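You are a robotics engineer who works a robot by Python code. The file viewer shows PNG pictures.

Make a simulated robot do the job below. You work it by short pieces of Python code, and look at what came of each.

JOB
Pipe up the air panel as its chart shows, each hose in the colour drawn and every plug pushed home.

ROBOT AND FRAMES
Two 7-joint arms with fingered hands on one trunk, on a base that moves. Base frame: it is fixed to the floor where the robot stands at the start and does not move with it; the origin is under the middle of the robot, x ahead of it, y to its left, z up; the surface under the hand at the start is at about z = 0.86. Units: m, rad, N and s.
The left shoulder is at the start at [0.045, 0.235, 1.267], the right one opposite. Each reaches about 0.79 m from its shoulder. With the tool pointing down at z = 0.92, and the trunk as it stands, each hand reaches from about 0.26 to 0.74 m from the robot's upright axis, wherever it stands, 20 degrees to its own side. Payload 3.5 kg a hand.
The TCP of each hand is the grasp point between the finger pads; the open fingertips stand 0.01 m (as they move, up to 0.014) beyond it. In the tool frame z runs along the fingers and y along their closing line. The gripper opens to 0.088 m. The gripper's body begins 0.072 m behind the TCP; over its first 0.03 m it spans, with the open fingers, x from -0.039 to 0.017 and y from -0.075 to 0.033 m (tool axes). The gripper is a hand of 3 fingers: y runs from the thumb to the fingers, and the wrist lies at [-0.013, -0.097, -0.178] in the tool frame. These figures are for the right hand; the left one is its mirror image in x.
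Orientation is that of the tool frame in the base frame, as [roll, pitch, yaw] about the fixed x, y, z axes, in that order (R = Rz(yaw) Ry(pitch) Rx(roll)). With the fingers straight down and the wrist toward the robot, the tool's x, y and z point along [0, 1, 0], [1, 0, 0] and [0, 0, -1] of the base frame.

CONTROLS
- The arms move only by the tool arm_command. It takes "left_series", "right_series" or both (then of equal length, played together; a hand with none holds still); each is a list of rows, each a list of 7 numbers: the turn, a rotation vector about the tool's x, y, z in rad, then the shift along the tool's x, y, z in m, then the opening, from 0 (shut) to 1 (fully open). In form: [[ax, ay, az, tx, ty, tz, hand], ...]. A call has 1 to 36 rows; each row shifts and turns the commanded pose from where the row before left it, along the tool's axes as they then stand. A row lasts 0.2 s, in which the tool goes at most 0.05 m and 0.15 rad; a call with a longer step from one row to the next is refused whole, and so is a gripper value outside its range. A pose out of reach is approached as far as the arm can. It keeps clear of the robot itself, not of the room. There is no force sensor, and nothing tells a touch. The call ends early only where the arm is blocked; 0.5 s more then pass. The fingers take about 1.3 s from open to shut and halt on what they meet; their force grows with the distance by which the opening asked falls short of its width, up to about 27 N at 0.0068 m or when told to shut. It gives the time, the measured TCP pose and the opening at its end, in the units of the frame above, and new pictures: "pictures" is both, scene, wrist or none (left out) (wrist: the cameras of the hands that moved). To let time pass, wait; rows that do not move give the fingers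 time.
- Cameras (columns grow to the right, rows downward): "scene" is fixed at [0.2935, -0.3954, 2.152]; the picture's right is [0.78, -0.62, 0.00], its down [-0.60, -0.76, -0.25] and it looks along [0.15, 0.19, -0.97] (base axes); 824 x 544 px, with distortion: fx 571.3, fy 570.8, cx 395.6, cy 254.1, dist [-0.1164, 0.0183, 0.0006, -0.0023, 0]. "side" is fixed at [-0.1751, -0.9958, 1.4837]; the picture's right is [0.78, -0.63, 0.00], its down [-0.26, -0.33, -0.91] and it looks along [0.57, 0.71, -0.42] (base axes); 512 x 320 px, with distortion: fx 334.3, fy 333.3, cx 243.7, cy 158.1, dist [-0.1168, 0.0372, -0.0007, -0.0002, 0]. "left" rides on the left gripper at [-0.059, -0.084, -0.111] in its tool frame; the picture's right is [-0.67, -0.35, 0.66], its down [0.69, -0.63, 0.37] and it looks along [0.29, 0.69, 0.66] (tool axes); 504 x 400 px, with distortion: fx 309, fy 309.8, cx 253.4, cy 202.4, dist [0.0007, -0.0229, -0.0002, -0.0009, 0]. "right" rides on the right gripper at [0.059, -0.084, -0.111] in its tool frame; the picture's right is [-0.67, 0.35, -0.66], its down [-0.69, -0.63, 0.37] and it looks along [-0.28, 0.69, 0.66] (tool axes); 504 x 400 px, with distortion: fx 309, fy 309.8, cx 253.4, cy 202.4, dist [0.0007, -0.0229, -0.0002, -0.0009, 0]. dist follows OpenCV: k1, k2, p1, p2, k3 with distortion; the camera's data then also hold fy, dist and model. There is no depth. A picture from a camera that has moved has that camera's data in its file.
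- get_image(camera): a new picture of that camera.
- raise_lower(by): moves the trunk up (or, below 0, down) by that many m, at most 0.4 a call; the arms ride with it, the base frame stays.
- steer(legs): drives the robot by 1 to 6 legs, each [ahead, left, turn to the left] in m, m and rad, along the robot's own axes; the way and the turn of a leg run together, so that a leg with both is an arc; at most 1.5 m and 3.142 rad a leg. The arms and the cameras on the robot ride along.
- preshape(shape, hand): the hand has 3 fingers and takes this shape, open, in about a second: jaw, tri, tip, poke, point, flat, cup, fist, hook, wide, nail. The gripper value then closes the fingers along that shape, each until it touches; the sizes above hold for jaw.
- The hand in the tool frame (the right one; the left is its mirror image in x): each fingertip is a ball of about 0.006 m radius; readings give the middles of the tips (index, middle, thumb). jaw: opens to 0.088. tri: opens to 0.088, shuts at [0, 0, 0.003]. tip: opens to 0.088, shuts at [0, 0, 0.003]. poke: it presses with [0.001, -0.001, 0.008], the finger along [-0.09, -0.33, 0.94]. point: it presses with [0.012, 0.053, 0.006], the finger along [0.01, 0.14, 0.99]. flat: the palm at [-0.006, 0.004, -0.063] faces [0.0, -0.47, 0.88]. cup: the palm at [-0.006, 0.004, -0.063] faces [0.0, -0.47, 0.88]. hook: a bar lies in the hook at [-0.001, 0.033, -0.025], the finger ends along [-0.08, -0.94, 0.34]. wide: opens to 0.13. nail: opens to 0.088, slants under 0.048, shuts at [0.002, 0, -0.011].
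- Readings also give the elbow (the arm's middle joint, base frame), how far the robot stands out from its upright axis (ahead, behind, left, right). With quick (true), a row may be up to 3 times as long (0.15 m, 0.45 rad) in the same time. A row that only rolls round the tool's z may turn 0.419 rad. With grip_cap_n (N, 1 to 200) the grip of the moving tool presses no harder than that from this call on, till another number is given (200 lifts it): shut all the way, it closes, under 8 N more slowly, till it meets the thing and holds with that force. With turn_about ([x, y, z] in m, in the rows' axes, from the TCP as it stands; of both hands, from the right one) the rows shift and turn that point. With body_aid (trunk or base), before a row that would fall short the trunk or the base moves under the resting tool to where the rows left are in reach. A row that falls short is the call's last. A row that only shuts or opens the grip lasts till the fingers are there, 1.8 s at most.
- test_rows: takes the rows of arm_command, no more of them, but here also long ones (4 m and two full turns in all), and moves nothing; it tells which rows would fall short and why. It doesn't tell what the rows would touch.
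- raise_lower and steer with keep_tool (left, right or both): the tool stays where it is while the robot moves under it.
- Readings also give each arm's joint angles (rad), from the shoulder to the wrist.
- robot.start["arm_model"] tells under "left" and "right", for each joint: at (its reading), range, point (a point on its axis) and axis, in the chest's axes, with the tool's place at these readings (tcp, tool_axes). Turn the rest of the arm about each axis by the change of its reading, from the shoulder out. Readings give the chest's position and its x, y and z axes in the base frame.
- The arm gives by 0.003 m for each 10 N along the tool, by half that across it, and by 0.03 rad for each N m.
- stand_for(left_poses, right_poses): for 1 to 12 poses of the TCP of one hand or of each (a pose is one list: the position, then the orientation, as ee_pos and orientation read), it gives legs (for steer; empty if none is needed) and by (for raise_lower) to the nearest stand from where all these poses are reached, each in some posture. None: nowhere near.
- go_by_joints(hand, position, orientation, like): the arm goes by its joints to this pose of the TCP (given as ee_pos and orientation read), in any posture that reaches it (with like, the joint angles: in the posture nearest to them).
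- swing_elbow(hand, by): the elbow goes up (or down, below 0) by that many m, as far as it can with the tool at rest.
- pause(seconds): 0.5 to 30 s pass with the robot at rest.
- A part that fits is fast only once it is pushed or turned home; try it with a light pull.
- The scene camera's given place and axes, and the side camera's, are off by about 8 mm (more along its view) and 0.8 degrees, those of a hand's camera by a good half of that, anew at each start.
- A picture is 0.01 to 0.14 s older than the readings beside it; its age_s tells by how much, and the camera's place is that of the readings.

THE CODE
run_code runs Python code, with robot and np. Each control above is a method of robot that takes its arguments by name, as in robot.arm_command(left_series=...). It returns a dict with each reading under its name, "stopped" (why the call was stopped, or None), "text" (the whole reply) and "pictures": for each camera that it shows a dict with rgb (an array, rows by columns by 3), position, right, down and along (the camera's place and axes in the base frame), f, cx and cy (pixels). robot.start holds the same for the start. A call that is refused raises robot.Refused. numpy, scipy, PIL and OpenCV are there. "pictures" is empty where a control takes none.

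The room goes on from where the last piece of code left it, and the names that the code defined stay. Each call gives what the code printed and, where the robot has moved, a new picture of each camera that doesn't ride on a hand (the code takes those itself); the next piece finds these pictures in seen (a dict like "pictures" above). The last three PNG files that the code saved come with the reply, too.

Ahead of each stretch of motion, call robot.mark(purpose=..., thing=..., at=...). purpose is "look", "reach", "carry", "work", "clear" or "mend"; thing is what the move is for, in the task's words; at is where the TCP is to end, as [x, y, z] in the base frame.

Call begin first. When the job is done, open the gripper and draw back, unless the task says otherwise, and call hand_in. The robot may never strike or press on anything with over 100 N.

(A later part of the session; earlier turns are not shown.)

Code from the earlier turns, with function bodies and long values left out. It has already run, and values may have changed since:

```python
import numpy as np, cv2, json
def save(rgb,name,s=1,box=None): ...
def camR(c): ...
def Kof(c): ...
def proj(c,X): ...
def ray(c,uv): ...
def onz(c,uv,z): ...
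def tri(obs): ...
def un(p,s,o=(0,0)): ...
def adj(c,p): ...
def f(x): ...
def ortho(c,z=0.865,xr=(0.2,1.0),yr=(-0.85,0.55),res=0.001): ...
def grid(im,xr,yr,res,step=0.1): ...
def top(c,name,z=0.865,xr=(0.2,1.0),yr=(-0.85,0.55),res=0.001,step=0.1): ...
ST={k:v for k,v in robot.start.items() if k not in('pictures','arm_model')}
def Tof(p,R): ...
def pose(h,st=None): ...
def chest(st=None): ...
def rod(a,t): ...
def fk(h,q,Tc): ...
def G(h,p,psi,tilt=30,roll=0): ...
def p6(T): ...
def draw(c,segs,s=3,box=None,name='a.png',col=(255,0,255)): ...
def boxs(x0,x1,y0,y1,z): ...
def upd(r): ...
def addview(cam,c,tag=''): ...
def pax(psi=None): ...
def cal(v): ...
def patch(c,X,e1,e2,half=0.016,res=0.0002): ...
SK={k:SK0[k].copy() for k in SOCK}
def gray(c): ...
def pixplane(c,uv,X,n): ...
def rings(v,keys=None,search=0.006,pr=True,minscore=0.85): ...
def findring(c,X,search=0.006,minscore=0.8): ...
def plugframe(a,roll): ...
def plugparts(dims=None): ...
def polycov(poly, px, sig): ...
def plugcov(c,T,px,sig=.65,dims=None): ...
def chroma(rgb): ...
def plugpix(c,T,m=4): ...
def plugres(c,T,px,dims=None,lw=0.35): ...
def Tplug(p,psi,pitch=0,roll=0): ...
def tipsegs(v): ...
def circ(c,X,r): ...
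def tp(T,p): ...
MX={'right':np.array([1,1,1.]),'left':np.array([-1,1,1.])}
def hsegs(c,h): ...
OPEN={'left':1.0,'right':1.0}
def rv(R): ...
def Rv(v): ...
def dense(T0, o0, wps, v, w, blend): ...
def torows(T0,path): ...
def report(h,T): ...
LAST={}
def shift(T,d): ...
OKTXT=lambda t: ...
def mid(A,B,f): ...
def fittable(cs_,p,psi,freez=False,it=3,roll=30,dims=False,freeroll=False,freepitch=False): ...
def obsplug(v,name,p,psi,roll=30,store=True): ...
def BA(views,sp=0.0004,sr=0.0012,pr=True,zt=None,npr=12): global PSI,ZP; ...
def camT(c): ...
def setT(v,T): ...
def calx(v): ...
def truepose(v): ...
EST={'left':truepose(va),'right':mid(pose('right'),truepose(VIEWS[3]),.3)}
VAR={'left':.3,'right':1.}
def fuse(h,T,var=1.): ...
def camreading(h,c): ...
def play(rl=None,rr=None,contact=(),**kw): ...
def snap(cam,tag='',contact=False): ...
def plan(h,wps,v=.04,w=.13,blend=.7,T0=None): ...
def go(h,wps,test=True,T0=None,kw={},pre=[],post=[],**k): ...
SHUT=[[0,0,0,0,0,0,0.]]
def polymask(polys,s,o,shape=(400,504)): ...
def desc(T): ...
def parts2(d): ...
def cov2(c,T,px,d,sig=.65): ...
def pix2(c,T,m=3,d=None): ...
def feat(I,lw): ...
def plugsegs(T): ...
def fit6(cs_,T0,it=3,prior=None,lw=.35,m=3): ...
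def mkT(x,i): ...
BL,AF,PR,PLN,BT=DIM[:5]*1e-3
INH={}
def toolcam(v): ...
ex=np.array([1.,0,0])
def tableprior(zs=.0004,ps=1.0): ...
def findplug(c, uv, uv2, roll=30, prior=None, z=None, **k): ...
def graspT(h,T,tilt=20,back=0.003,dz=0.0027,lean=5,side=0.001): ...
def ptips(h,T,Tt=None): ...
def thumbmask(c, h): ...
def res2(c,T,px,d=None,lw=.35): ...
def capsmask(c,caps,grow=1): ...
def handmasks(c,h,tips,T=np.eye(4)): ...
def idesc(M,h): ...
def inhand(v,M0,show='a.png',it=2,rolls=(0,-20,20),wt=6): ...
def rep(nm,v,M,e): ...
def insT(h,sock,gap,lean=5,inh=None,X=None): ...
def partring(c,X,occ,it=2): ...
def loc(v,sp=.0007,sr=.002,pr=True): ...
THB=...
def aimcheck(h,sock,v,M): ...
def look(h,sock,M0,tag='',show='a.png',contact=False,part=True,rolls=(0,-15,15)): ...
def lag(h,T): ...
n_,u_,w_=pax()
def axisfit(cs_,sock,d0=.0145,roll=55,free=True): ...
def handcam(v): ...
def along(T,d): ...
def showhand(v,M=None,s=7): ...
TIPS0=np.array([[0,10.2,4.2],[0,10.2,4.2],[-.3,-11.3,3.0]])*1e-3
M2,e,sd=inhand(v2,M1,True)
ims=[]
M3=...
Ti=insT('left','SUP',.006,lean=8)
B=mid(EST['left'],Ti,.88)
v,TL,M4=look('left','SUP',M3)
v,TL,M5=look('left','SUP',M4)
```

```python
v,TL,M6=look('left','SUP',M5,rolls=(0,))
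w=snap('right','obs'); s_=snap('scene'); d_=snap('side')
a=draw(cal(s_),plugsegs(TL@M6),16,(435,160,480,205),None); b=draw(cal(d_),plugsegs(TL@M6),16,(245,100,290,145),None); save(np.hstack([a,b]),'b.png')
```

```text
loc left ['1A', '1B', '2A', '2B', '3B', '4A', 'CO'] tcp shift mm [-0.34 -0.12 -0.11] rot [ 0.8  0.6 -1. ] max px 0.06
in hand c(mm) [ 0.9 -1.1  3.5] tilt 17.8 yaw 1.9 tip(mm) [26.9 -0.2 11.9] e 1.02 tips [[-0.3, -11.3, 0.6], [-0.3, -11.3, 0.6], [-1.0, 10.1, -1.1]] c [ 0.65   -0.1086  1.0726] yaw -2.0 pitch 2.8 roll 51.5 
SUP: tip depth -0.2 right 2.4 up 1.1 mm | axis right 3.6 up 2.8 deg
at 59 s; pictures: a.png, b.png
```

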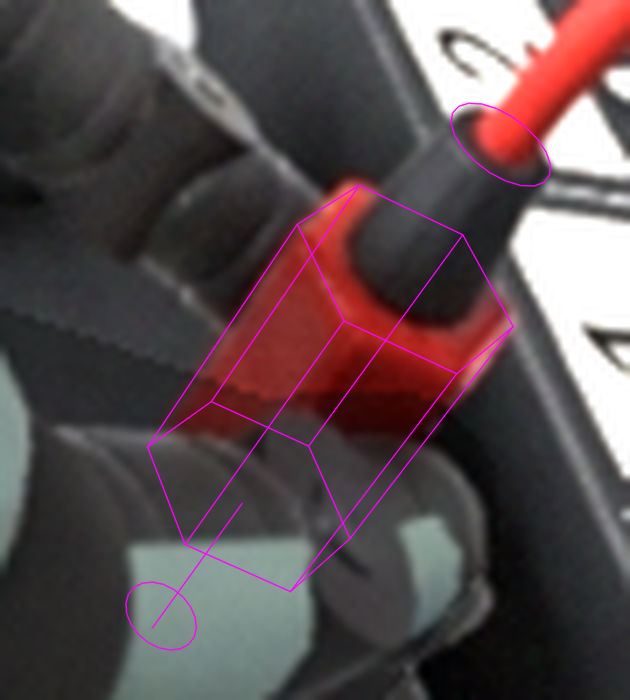

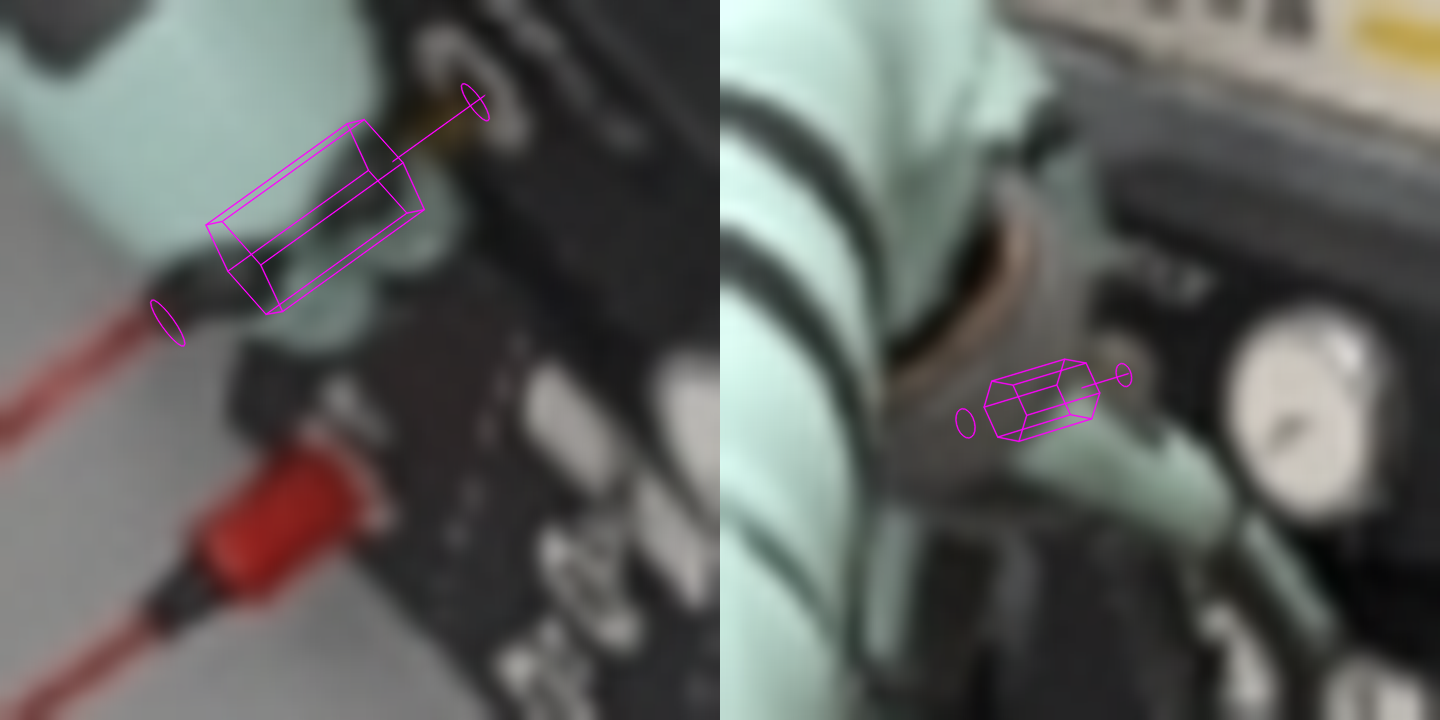

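```python
INH['left']=M6; EST['left']=TL; VAR['left']=.1
robot.mark(purpose='work',thing='red plug into SUPPLY',at=list(insT('left','SUP',-.015,8)[:3,3]))
rows,_=plan('left',[(insT('left','SUP',.0005,8),0),(insT('left','SUP',-.007,8),0)],v=.003,w=.04,blend=.3)
print(robot.test_rows(left_series=plan('left',[(insT('left','SUP',-.022,8),0)])[0])['text'])
r=play(rl=rows,contact=('left',)); print(len(rows),ST['left_opening'],ST['left_fingertips'])
v,TL,M7=look('left','SUP',M6,contact=True,rolls=(0,)); lag('left',TL)
```

```text
every row is in reach
left fingertips at the last pose, as now bent (base frame): [[0.671, -0.117, 1.074], [0.662, -0.099, 1.125], [0.671, -0.094, 1.072]]
6 0.0066 [[-0.0014, 0.0094, 0.0041], [0.0081, -0.0021, -0.0487], [0.0009, -0.0128, 0.0028]]
loc left ['1A', '1B', '2A', '2B', '3B', '4A', '4B', 'CO'] tcp shift mm [-0.57  0.15 -0.26] rot [-0.  -0.4 -1.1] max px 0.06
in hand c(mm) [-1.1 -1.3  2.7] tilt 22.1 yaw 4.2 tip(mm) [24.1  0.7 12.9] e 1.03 tips [[2.5, -11.4, 0.7], [2.5, -11.4, 0.7], [0.7, 10.0, -1.2]] c [ 0.6549 -0.1078  1.0736] yaw -1.2 pitch -3.8 roll 52.5 
SUP: tip depth 4.4 right 1.1 up -1.2 mm | axis right 2.9 up -3.8 deg
hand vs command: depth -0.3 right -0.1 up 0.5 mm [ 0.4 -1.3 -0.2]
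at 60 s; pictures: scene, side, a.png
```

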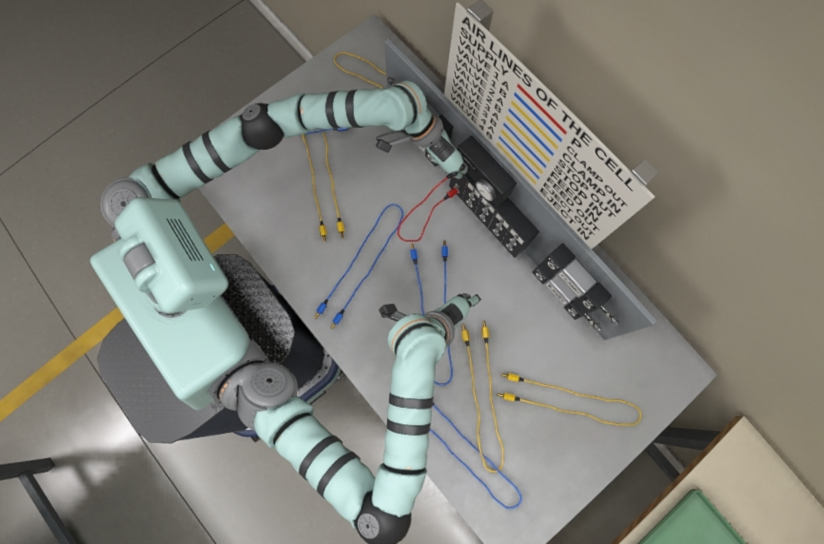

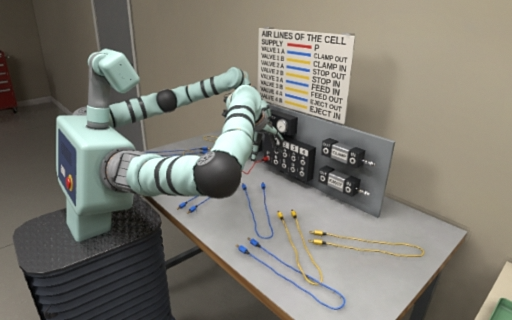

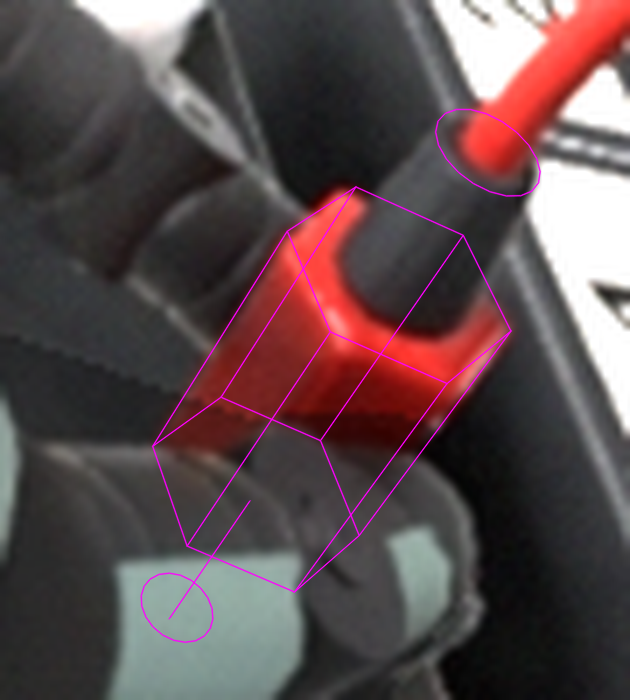

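```python
print(SK['SUP'])
rows,_=plan('left',[(shift(EST['left'],n_*.003-w_*.001+u_*.0003),0),(shift(EST['left'],n_*.014-w_*.0018+u_*.0003),0)],v=.003,w=.03,blend=.3)
r=play(rl=rows,contact=('left',),grip_cap_n=22); print(len(rows),ST['left_opening'],ST['left_fingertips'])
v,TL,M8=look('left','SUP',M7,contact=True,rolls=(0,)); lag('left',TL); print('depth L',axisfit([handcam(v)],'SUP',.012,52,False)[::2])
```

```text
[ 0.6771 -0.1073  1.0727]
6 0.006 [[-0.0009, 0.0078, 0.0038], [0.0081, -0.0021, -0.0487], [-0.003, -0.0111, 0.0025]]
loc left ['1A', '1B', '2A', '2B', '3B', '4A'] tcp shift mm [-0.35  0.07  0.06] rot [ 1.4 -0.5 -0.2] max px 0.04
in hand c(mm) [-10.4  -7.6  -8.4] tilt 46.9 yaw 21.6 tip(mm) [ 7.   2.5 10.2] e 1.51 tips [[21.7, -10.3, 2.7], [21.7, -10.3, 2.7], [13.1, 8.7, -3.1]] c [ 0.6514 -0.1021  1.0796] yaw -24.6 pitch -23.6 roll 46.8 
SUP: tip depth -3.4 right 5.1 up -4.0 mm | axis right 23.2 up -22.9 deg
hand vs command: depth -5.0 right 0.8 up 1.9 mm [-1.3  0.6 -4.5]
depth L (np.float64(5.344008275287126), np.float64(1.9506097541876268))
at 63 s; pictures: scene, side, a.png
```

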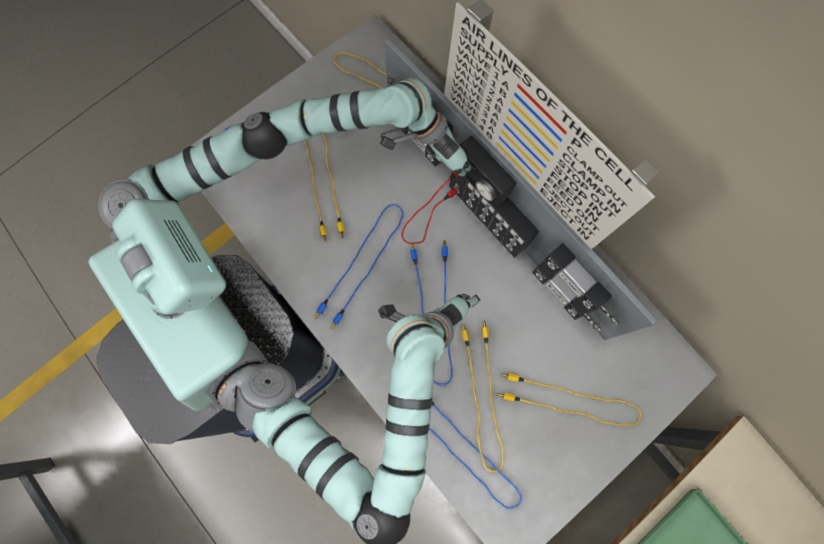

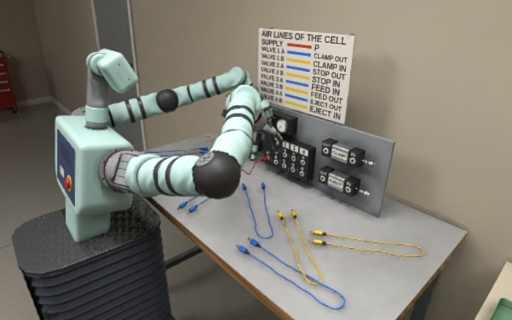

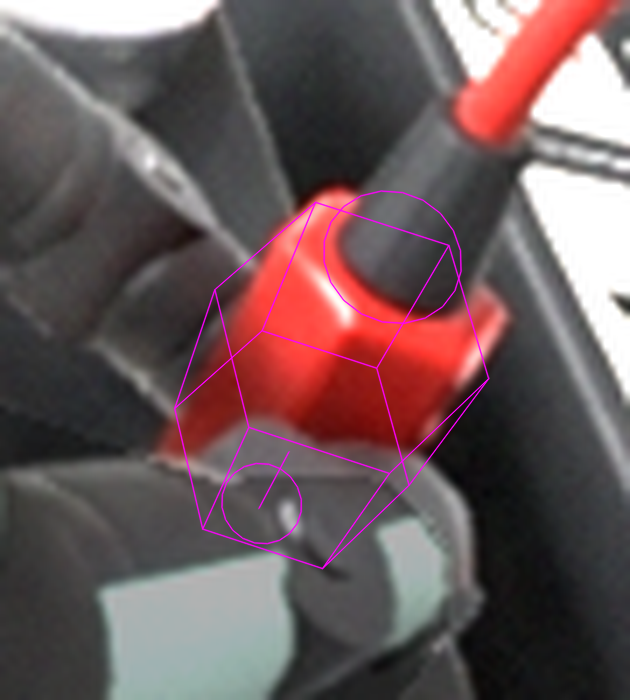

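```python
print('TCP',TL[:3,3],'gap to face mm',(SK['SUP']-TL[:3,3])@n_*1e3)
v['tips']=np.array([[-.0009,.0078,.0038],[-.0009,.0078,.0038],[-.002,-.0115,.0025]])
c=handcam(v); c['occ']=polymask([THB['left']],2,(0,0))|c['occ']
for d0 in(.004,.008):
    d,T,e=axisfit([c],'SUP',d0,52,False); print(d,e)
    T2,e,sd=fit6([c],T); M=np.linalg.inv(TL)@T2; rep('free',v,M,e); aimcheck('left','SUP',v,M)
    M,e,sd=inhand(v,np.linalg.inv(TL)@T,'a.png',rolls=(0,)); rep('prior',v,M,e); aimcheck('left','SUP',v,M)
s_=snap('scene'); d_=snap('side')
a=draw(cal(s_),plugsegs(TL@M),16,(435,150,480,195),None); b=draw(cal(d_),plugsegs(TL@M),12,(230,85,290,145),None); save(np.hstack([a,b]),'b.png'); save(v['rgb'],'l.png',2)
```

```text
TCP [ 0.664  -0.1095  1.076 ] gap to face mm 13.180469023118032
5.67282517910431 1.8308344202702476
free c(mm) [-3.4  5.9  9.2] tilt 21.9 yaw 1.2 tip(mm) [22.   6.5 19.4] e 1.33 tips [[0.4, -1.0, 6.2], [0.4, -1.0, 6.2], [-1.5, 18.2, 4.2]] c [ 0.6642 -0.1168  1.0671] yaw 1.5 pitch -4.2 roll 3.7 
SUP: tip depth 13.8 right 9.1 up -7.6 mm | axis right 0.1 up -4.1 deg
prior c(mm) [-6.7 -2.6 -0.8] tilt 20.2 yaw -1.8 tip(mm) [18.9 -3.4  8.6] e 1.30 tips [[6.7, -10.8, -0.8], [6.7, -10.8, -0.8], [5.9, 8.5, -2.7]] c [ 0.6575 -0.1076  1.0744] yaw 4.7 pitch -2.9 roll 50.8 
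SUP: tip depth 7.4 right -1.8 up 0.3 mm | axis right -3.1 up -2.9 deg
5.980910293059629 1.8248622376820571
free c(mm) [-3.   6.4  9.8] tilt 21.3 yaw 0.7 tip(mm) [22.4  6.7 19.8] e 1.33 tips [[-0.2, -0.5, 6.5], [-0.2, -0.5, 6.5], [-1.9, 18.7, 4.6]] c [ 0.6648 -0.1173  1.0666] yaw 2.0 pitch -3.7 roll 3.9 
SUP: tip depth 14.4 right 9.4 up -7.8 mm | axis right -0.4 up -3.7 deg
prior c(mm) [-6.3 -2.2 -0.3] tilt 19.2 yaw -2.9 tip(mm) [19.5 -3.6  8.6] e 1.29 tips [[5.9, -10.5, -0.6], [5.9, -10.5, -0.6], [5.4, 8.7, -2.5]] c [ 0.6581 -0.1079  1.074 ] yaw 5.9 pitch -2.1 roll 51.4 
SUP: tip depth 7.9 right -2.0 up 0.4 mm | axis right -4.3 up -2.0 deg
at 63 s; pictures: a.png, b.png, l.png
```

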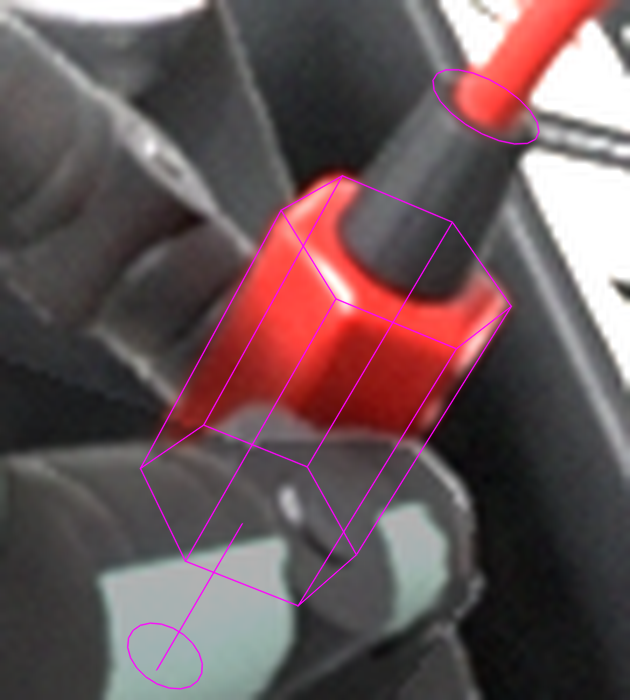

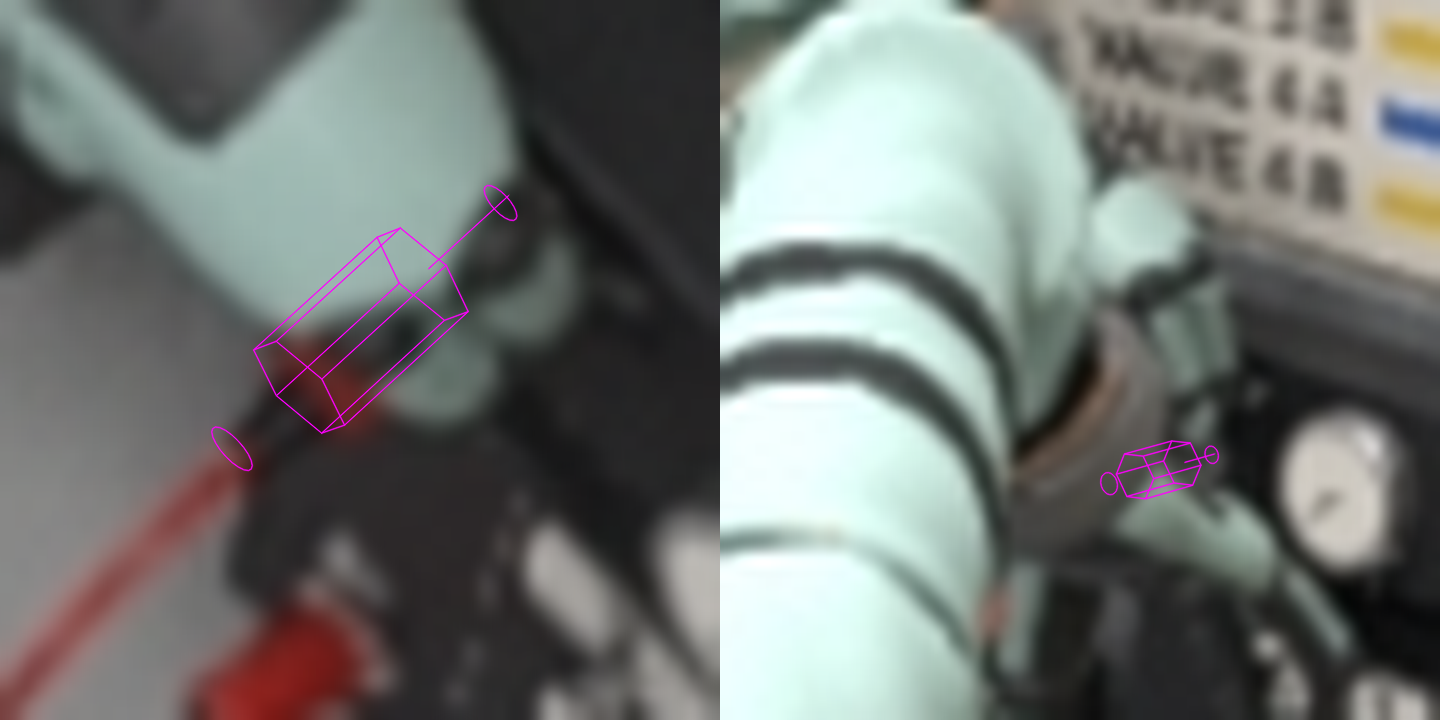

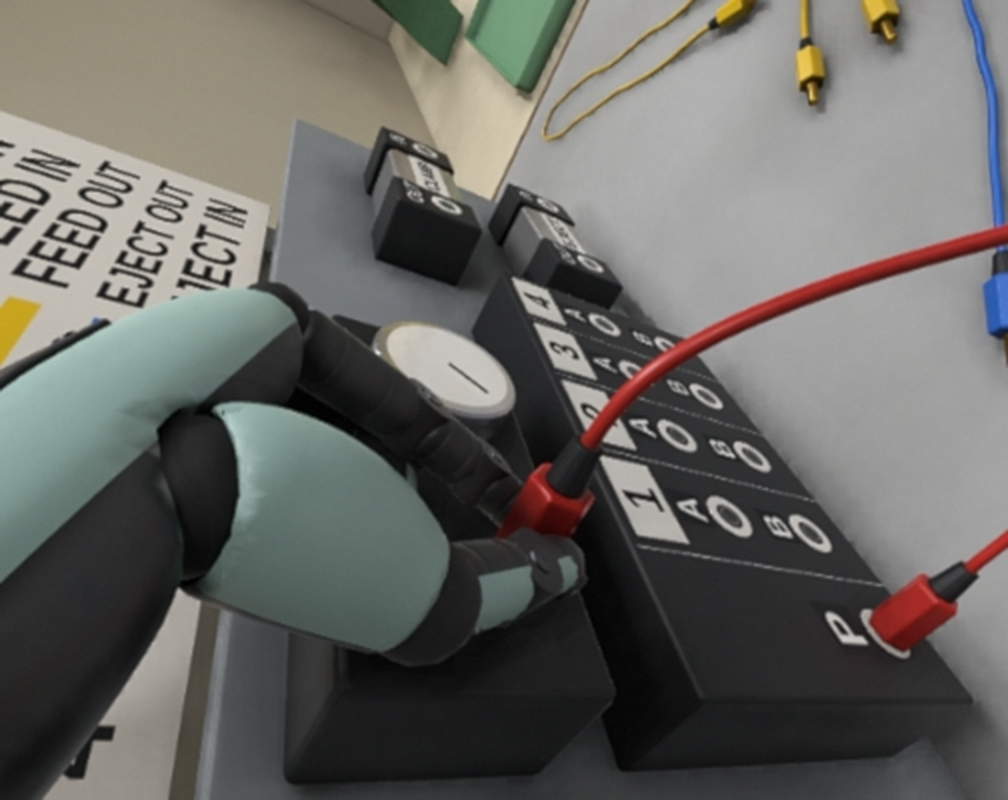

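```python
def synthM(h,tilt,ahead,mid_=(0,-.0008,.0035)):
    t=np.radians(tilt); a=np.array([-np.cos(t),0,np.sin(t)])*MX[h]; y=np.array([0,1.,0])
    return Tof(np.array(mid_)*MX[h]+ahead*a,np.c_[a,y,np.cross(a,y)])
robot.mark(purpose='work',thing='red plug pushed home in SUPPLY',at=list(insT('left','SUP',-.015,8,synthM('left',26,.018))[:3,3]))
Mb=synthM('left',26,.0185)
T1=shift(EST['left'],-n_*.0055+w_*.001)
rows,_=plan('left',[(T1,0)],v=.004,blend=.2); play(rl=rows+[[0,0,0,0,0,0,.24]],contact=('left',))
EST['left']=mid(EST['left'],pose('left'),.3); VAR['left']=.5
r=go('left',[(insT('left','SUP',-.0075,8,Mb),.24)],v=.008,w=.06,blend=.4)
v=snap('left','regrip'); rings(v,pr=False); TL=loc(v); c=handcam(v); d,T,e=axisfit([c],'SUP',.0075,52,False); print(d,e)
T2,e,sd=fit6([c],T); print(desc(T2),e); aimcheck('left','SUP',v,np.linalg.inv(TL)@T2); print(ptips('left',T2,TL))
g=dict(c); g['rgb']=np.clip(g['rgb']*1.8,0,255); draw(g,plugsegs(T2)+[circ(c,tp(TL,p),.0055) for p in v['tips']],6,(190,200,340,360),'a.png')
```

```text
left at [ 0.6369 -0.1083  1.0769] err mm [-0.33  0.48  0.95] mrad [-3.3  1.7  1. ] open 0.0218 
  q [1.829, 0.454, -0.981, 1.084, 1.876, -1.155, -0.346] elbow [0.395, 0.2299, 1.1425] chest [0.035, -0.0014, 1.0961]
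loc left ['1A', '1B', '2A', '2B', '3A', '4A', '4B', 'CO'] tcp shift mm [-0.09 -0.2  -0.45] rot [-0.9  0.7  0.4] max px 0.06
7.808470641009675 1.3330393716793465
c [ 0.664  -0.1124  1.0695] yaw 2.5 pitch 3.2 roll 44.8 tip [ 0.6913 -0.1113  1.0711] 0.6896328825062601
SUP: tip depth 14.1 right 4.3 up -1.7 mm | axis right -0.9 up 3.2 deg
[[-25.1, -12.8, 7.7], [-35.1, 13.1, 47.2], [-25.8, 22.0, 4.0]]
at 67 s; pictures: scene, side, a.png
```

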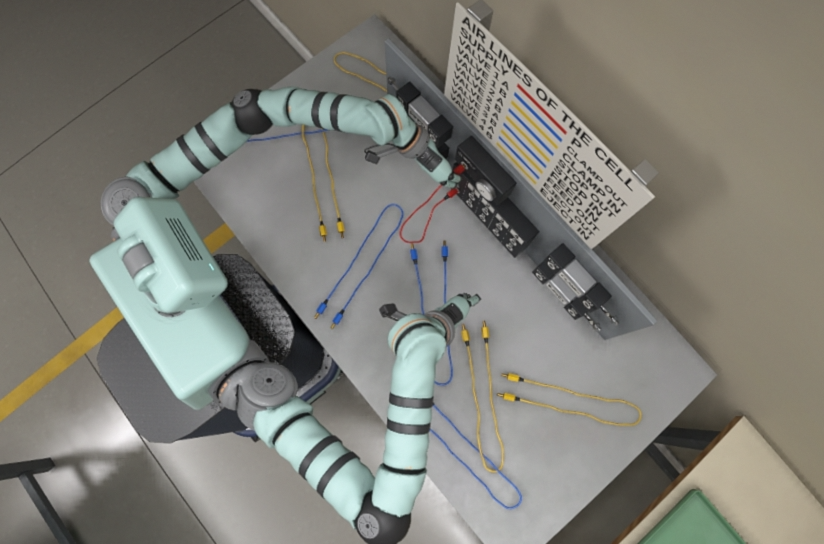

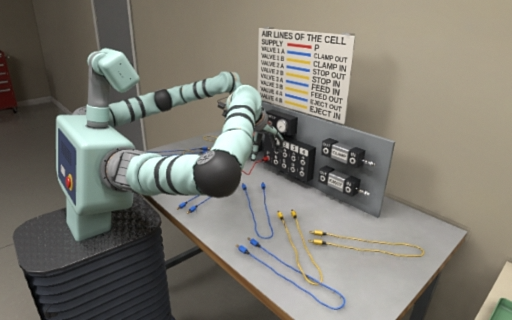

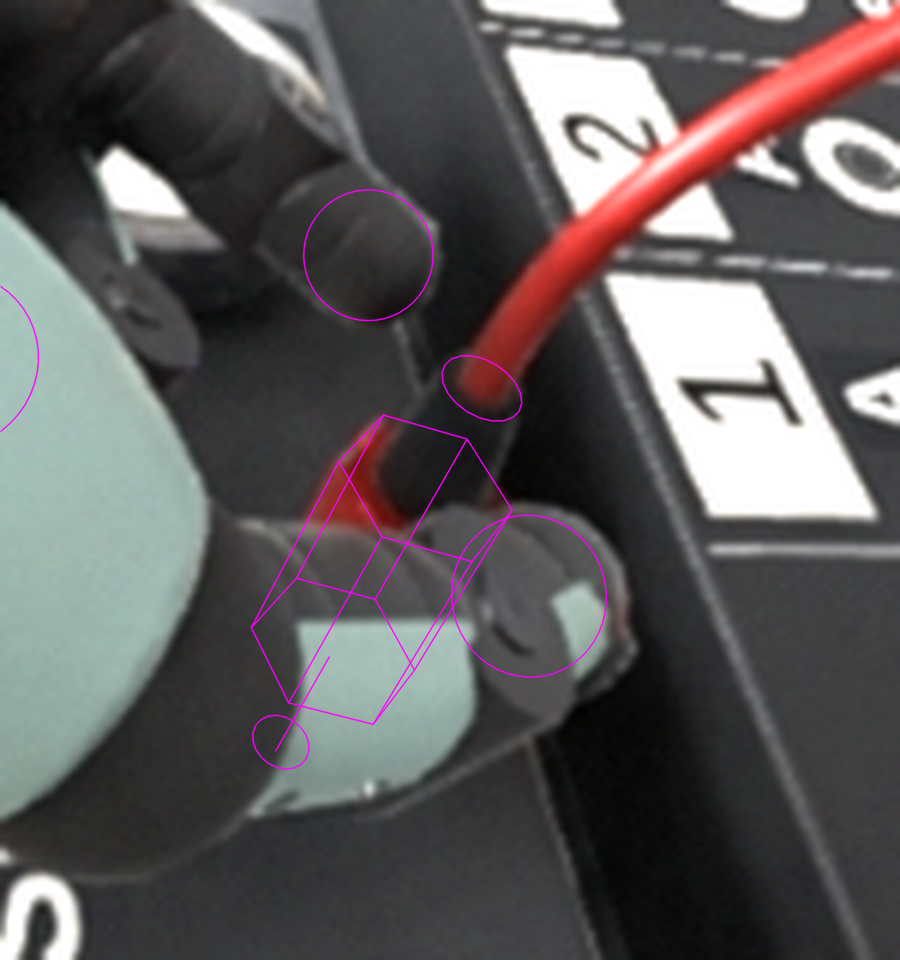

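```python
EST['left']=TL; VAR['left']=.1
r=play(rl=SHUT,contact=('left',),grip_cap_n=16); print(ST['left_opening'],ST['left_fingertips'])
rows,_=plan('left',[(shift(insT('left','SUP',-.020,8,Mb),-w_*.001),0)],v=.003,w=.03,blend=.3)
r=play(rl=rows,contact=('left',)); print(len(rows),ST['left_opening'],ST['left_fingertips'])
v=snap('left','push',True); rings(v,pr=False); TL=loc(v,.002,.006); lag('left',TL); c=handcam(v); d,T,e=axisfit([c],'SUP',.013,48,False); print(d,e,ptips('left',T,TL))
g=dict(c); g['rgb']=np.clip(g['rgb']*1.8,0,255); draw(g,plugsegs(T)+[circ(c,tp(TL,p),.0055) for p in v['tips']],6,(190,200,340,360),'a.png')
s_=snap('scene'); draw(cal(s_),plugsegs(T),16,(435,150,485,205),'b.png')
```

```text
0.0004 [[0.0001, 0.0055, 0.0039], [0.0064, -0.0025, -0.0446], [-0.0001, -0.0097, 0.0018]]
5 0.0013 [[-0.0016, 0.0033, 0.003], [0.0069, -0.0026, -0.0436], [-0.0017, -0.0088, 0.0016]]
loc left ['1A', '1B', '2B', '3A', '4A', '4B', 'CO', 'EO'] tcp shift mm [-0.82  0.02 -1.04] rot [ 0.4 -0.1 -0.9] max px 0.08
hand vs command: depth -5.3 right 0.9 up 3.4 mm [-4.6  5.2 -4. ]
10.91915347405905 1.5983156834336025 [[-16.4, -5.0, 2.7], [-28.9, 7.4, 47.1], [-17.1, 7.1, 2.2]]
at 70 s; pictures: scene, side, a.png, b.png
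```

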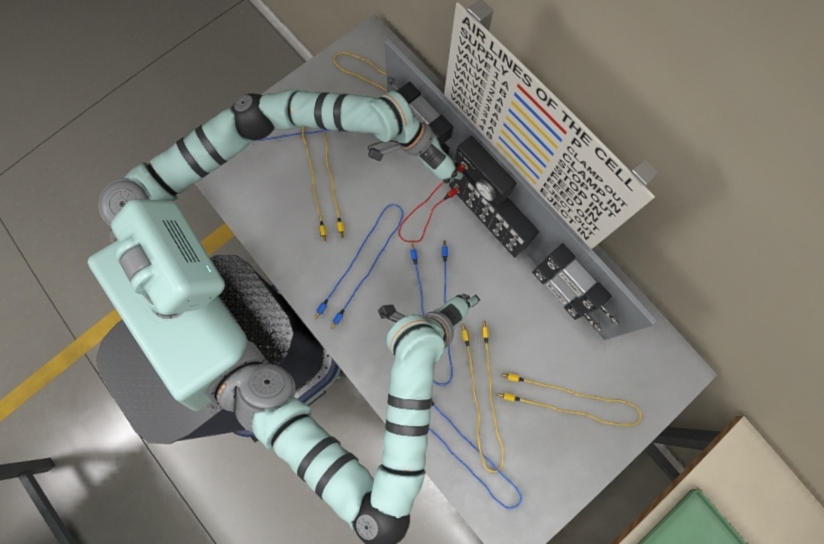

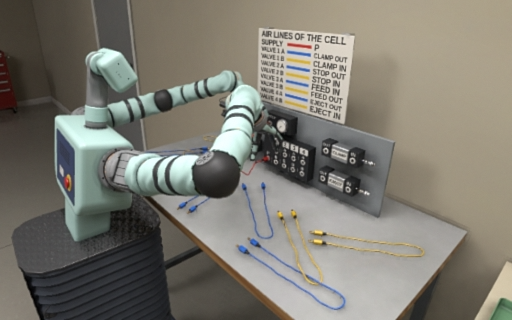

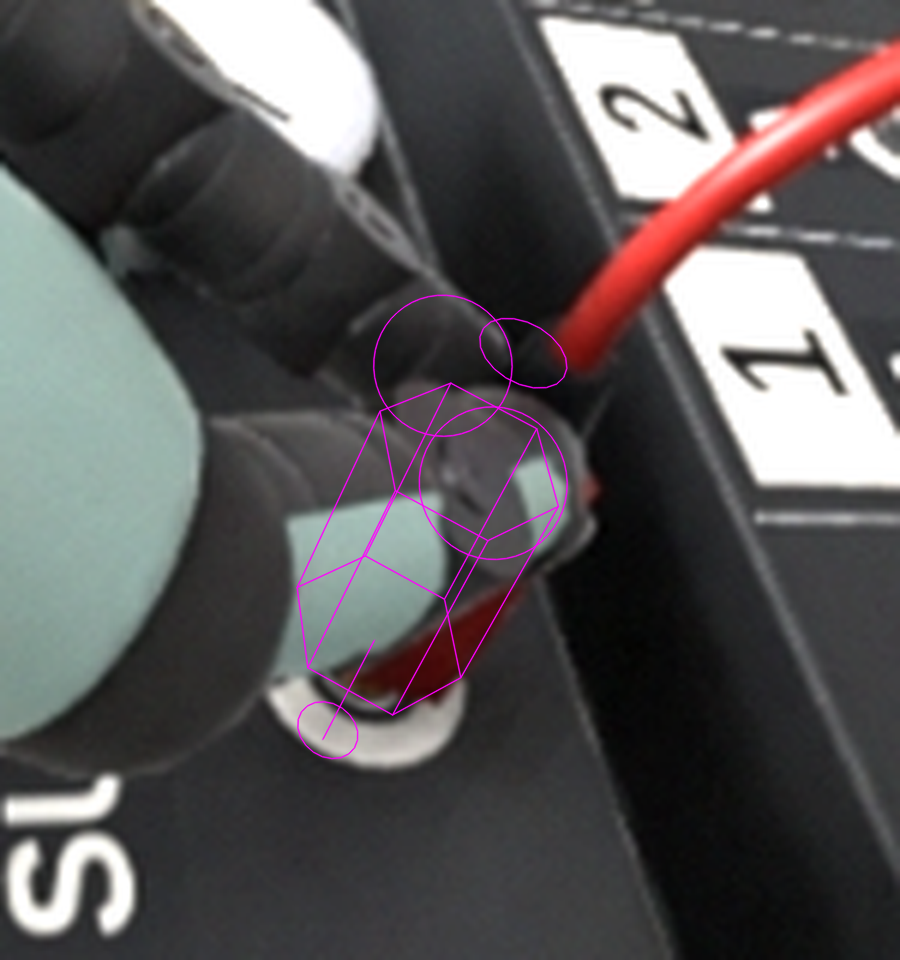

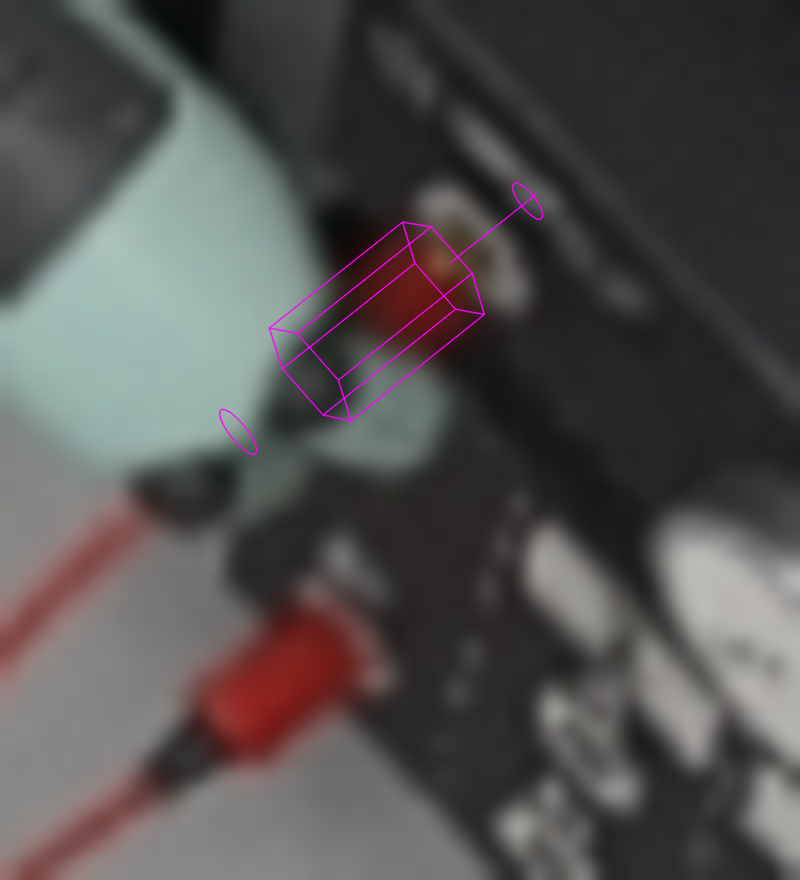

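```python
robot.mark(purpose='mend',thing='red plug half in SUPPLY',at=list(insT('left','SUP',-.008,8,synthM('left',22,.003))[:3,3]))
rows,_=plan('left',[(shift(EST['left'],-n_*.008+w_*.003),0)],v=.005,blend=.2); play(rl=rows+[[0,0,0,0,0,0,.3]],contact=('left',))
EST['left']=mid(EST['left'],pose('left'),.3); VAR['left']=.5
r=go('left',[(shift(EST['left'],[0,0,.035]),.3)],v=.02,blend=.4)
r=upd(robot.preshape(shape='jaw',hand='left')); OPEN['left']=1.0
v=snap('left','above SUP'); rings(v,pr=False); TL=loc(v); c=handcam(v); s_=snap('scene')
T0=Tof(SK['SUP']+n_*(.008-BL/2-PLN),plugframe(n_,np.radians(48)))
def inhole(sock,sig=.0003,dep=.002):
    def pr(T):
        a=T[:3,0]; n,u,w=pax(); t=((SK[sock]+dep*n-T[:3,3])@n)/(a@n); d=T[:3,3]+a*t-SK[sock]; return np.repeat([d@u/sig,d@w/sig],9)
    return pr
T2,e,sd=fit6([c],T0,prior=inhole('SUP'),it=4,m=4); print(desc(T2),e,sd); aimcheck('left','SUP',v,np.linalg.inv(TL)@T2)
g=dict(c); g['rgb']=np.clip(g['rgb']*1.5,0,255); draw(g,plugsegs(T2),5,(200,200,400,400),'a.png'); draw(cal(s_),plugsegs(T2),16,(435,150,485,205),'b.png')
```

```text
left at [ 0.6428 -0.1078  1.1141] err mm [0.78 0.81 1.1 ] mrad [-1.   3.1 -0.6] open 0.0269 
  q [1.902, 0.424, -0.937, 0.967, 1.946, -1.239, -0.377] elbow [0.3924, 0.2119, 1.1645] chest [0.0352, -0.0027, 1.0962]
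loc left ['1A', '1B', '2B', '3A', '3B', '4A', '4B', 'CO', 'EO'] tcp shift mm [-0.07 -0.57 -0.16] rot [-0.6  0.4 -0.3] max px 0.11
c [ 0.6588 -0.1074  1.0721] yaw 1.4 pitch 2.6 roll 37.9 tip [ 0.6861 -0.1067  1.0734] 1.2297593288457336 [0.34 0.37 0.09 0.58 0.13 0.36]
SUP: tip depth 9.1 right -0.3 up 0.7 mm | axis right 0.2 up 2.6 deg
at 74 s; pictures: scene, side, a.png, b.png
```

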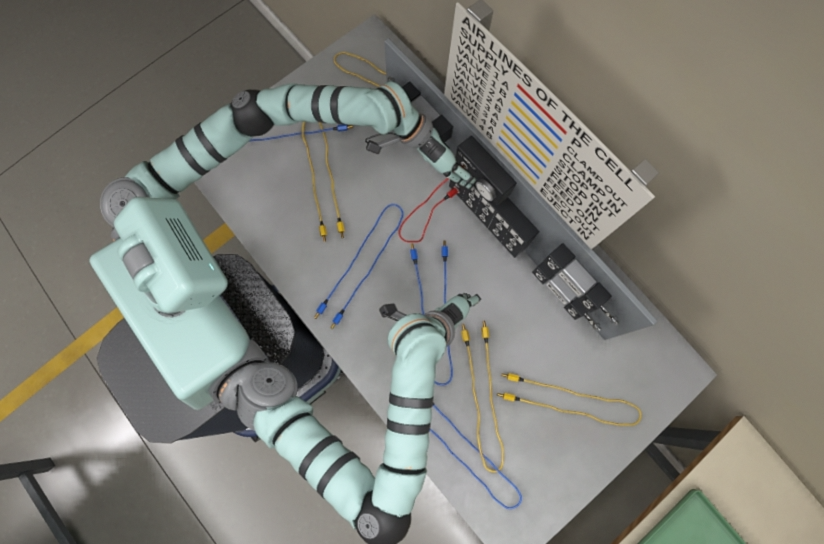

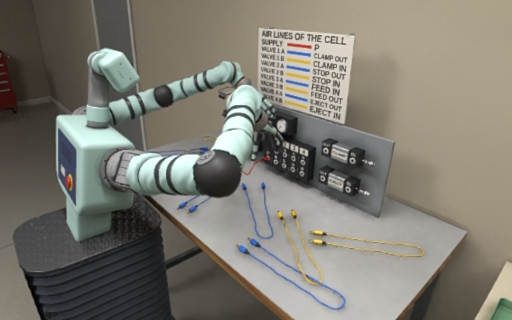

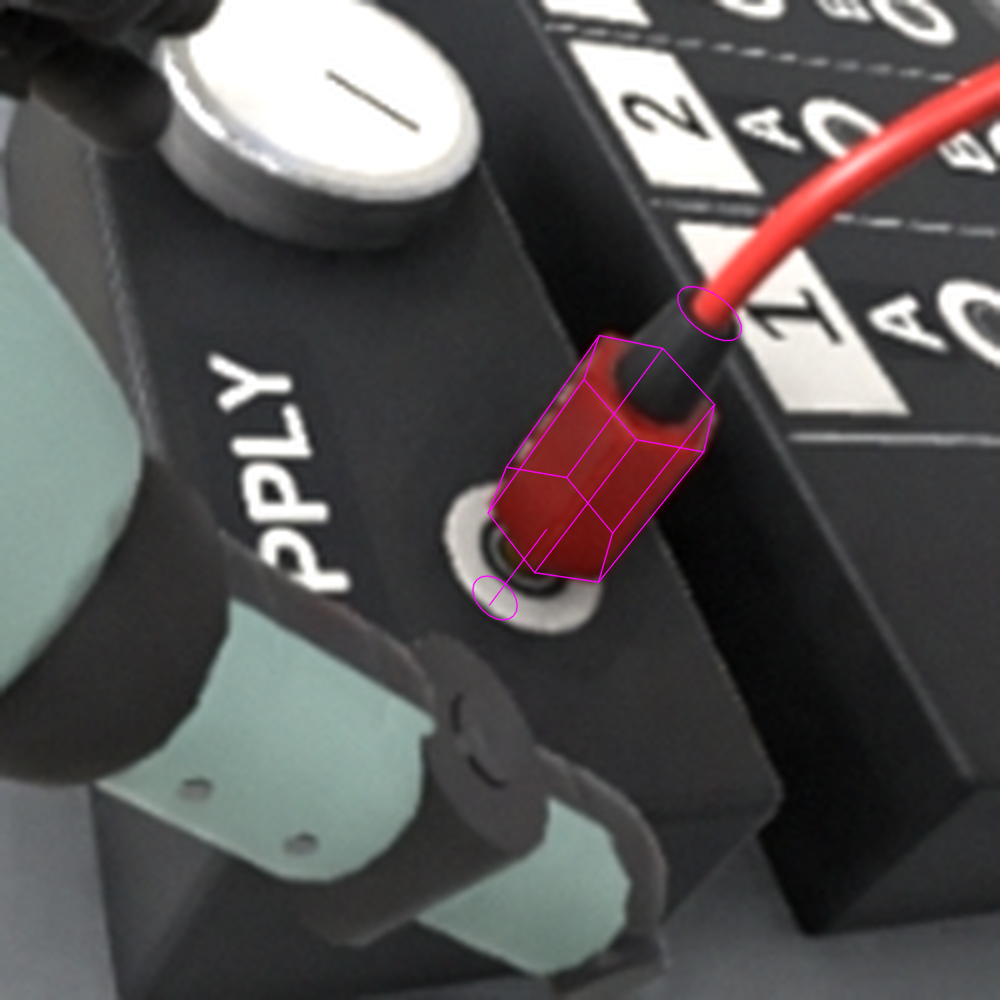

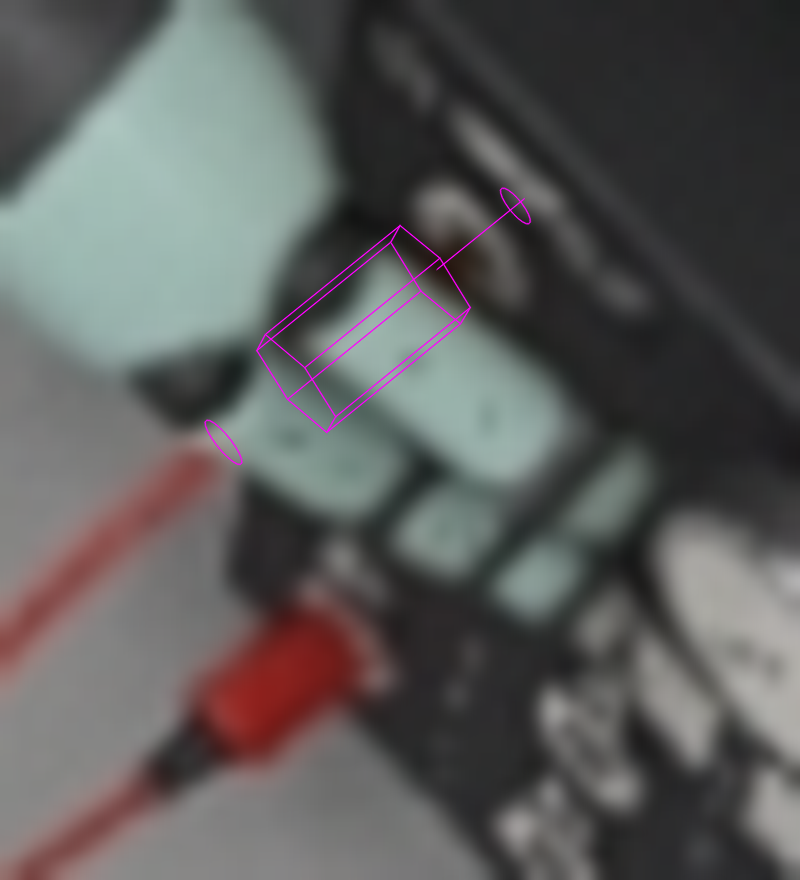

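```python
TIPJ=np.array([[5.2,9.7,4.6],[-9.0,9.4,3.3],[-.8,-11.6,3.1]])*1e-3; TIPS0=TIPJ
EST['left']=TL; VAR['left']=.1
Mb=synthM('left',22,.0035,(0,-.001,.0035)); Tg=insT('left','SUP',-.0091,5,Mb)
robot.mark(purpose='work',thing='red plug pushed home in SUPPLY',at=list(Tg[:3,3]+n_*.006))
r=go('left',[(shift(Tg,[-.004,0,.02]),.3),(shift(Tg,[0,0,-.0004]),.27,.5)],v=.015,blend=.4)
r=play(rl=SHUT,contact=('left',),grip_cap_n=27); print(ST['left_opening'],ST['left_fingertips'])
v,TL,M=look('left','SUP',Mb@Tof([0,0,0],rod(ex,.6)),contact=True,rolls=(0,20,40)); lag('left',TL); Mj=M
```

```text
left at [ 0.6548 -0.1097  1.0747] err mm [ 0.74 -1.03 -0.95] mrad [ 0.9 -7.5 -0.8] open 0.0231 
  q [1.885, 0.344, -0.935, 0.813, 1.981, -1.295, -0.463] elbow [0.3898, 0.1938, 1.1508] chest [0.0354, -0.0026, 1.0962]
0.0109 [[-0.0043, 0.0091, 0.0029], [0.0096, 0.009, 0.0018], [0.0001, -0.0117, 0.0018]]
loc left ['1A', '1B', '2A', '2B', '3A', '4A', '4B', 'CO'] tcp shift mm [-0.52  0.92 -0.34] rot [ 0.6  0.  -0.8] max px 0.08
in hand c(mm) [ 2.2 -1.2  4.2] tilt 24.3 yaw 2.7 tip(mm) [27.1  0.1 15.4] e 0.83 tips [[-6.1, -11.4, -2.4], [6.3, -9.9, 4.5], [-2.2, 10.3, -0.5]] c [ 0.6585 -0.1086  1.072 ] yaw -1.3 pitch -1.6 roll 4.3 
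SUP: tip depth 8.2 right 1.2 up -1.8 mm | axis right 2.9 up -1.6 deg
hand vs command: depth 0.2 right -0.2 up -0.7 mm [ 1.1 -6.5 -1.5]
at 77 s; pictures: scene, side, a.png
```

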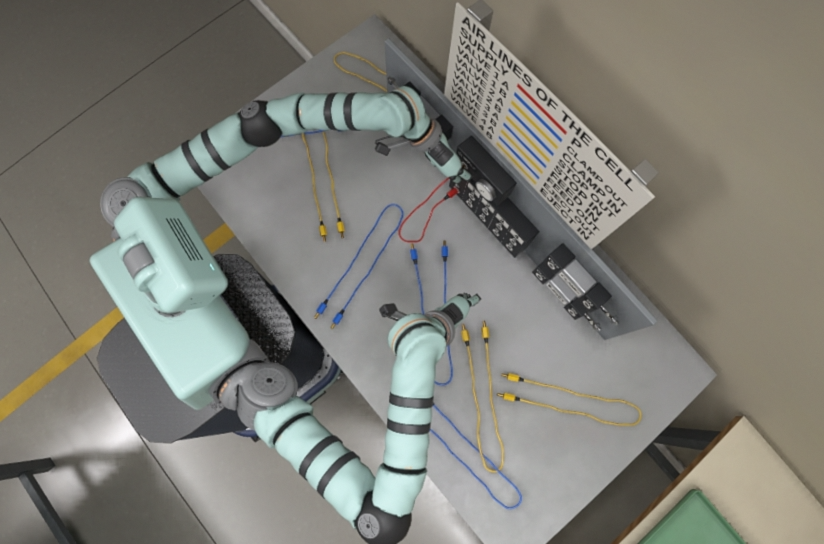

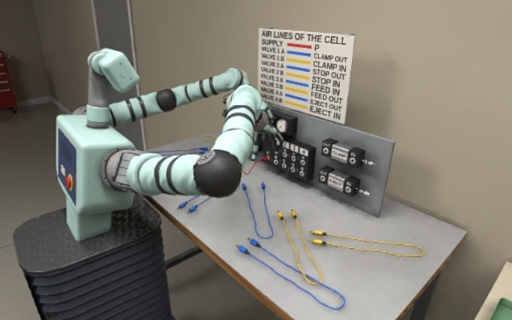

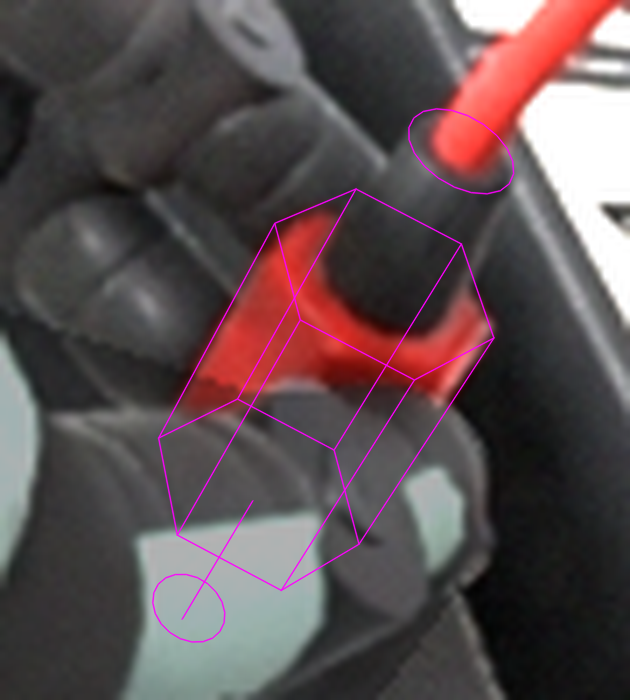

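```python
E0=EST['left'].copy()
rows,_=plan('left',[(shift(E0,n_*.006-w_*.0015-u_*.0007),0),(shift(E0,n_*.013-w_*.002-u_*.0009),0)],v=.003,w=.03,blend=.3)
r=play(rl=rows,contact=('left',)); print(len(rows),ST['left_opening'],ST['left_fingertips'])
v,TL,M=look('left','SUP',Mj@Tof([-.002,0,0],np.eye(3)),contact=True,rolls=(0,20)); lag('left',TL); print('axis depth',axisfit([handcam(v)],'SUP',.013,4,False)[::2])
```

```text
6 0.0074 [[-0.0048, 0.0099, 0.0042], [0.0088, 0.0084, 0.002], [-0.0027, -0.0105, 0.0026]]
loc left ['1A', '1B', '2A', '2B', '3A', '4A', '4B', 'CO'] tcp shift mm [-0.24  0.21 -0.82] rot [-0.1 -0.2 -0.5] max px 0.09
in hand c(mm) [ 0.  -1.5  3.2] tilt 24.2 yaw -0.5 tip(mm) [25.  -1.7 14.4] e 1.41 tips [[-4.3, -11.4, -2.4], [8.1, -10.6, 4.6], [0.7, 10.1, -0.5]] c [ 0.6638 -0.1078  1.0739] yaw 1.5 pitch -1.9 roll 7.5 
SUP: tip depth 13.8 right -0.0 up -0.6 mm | axis right 0.1 up -1.9 deg
hand vs command: depth -4.9 right 1.1 up 2.6 mm [-1.4 -5.8 -6.5]
axis depth (np.float64(14.28978179036962), np.float64(1.6414418177429142))
at 79 s; pictures: scene, side, a.png
```

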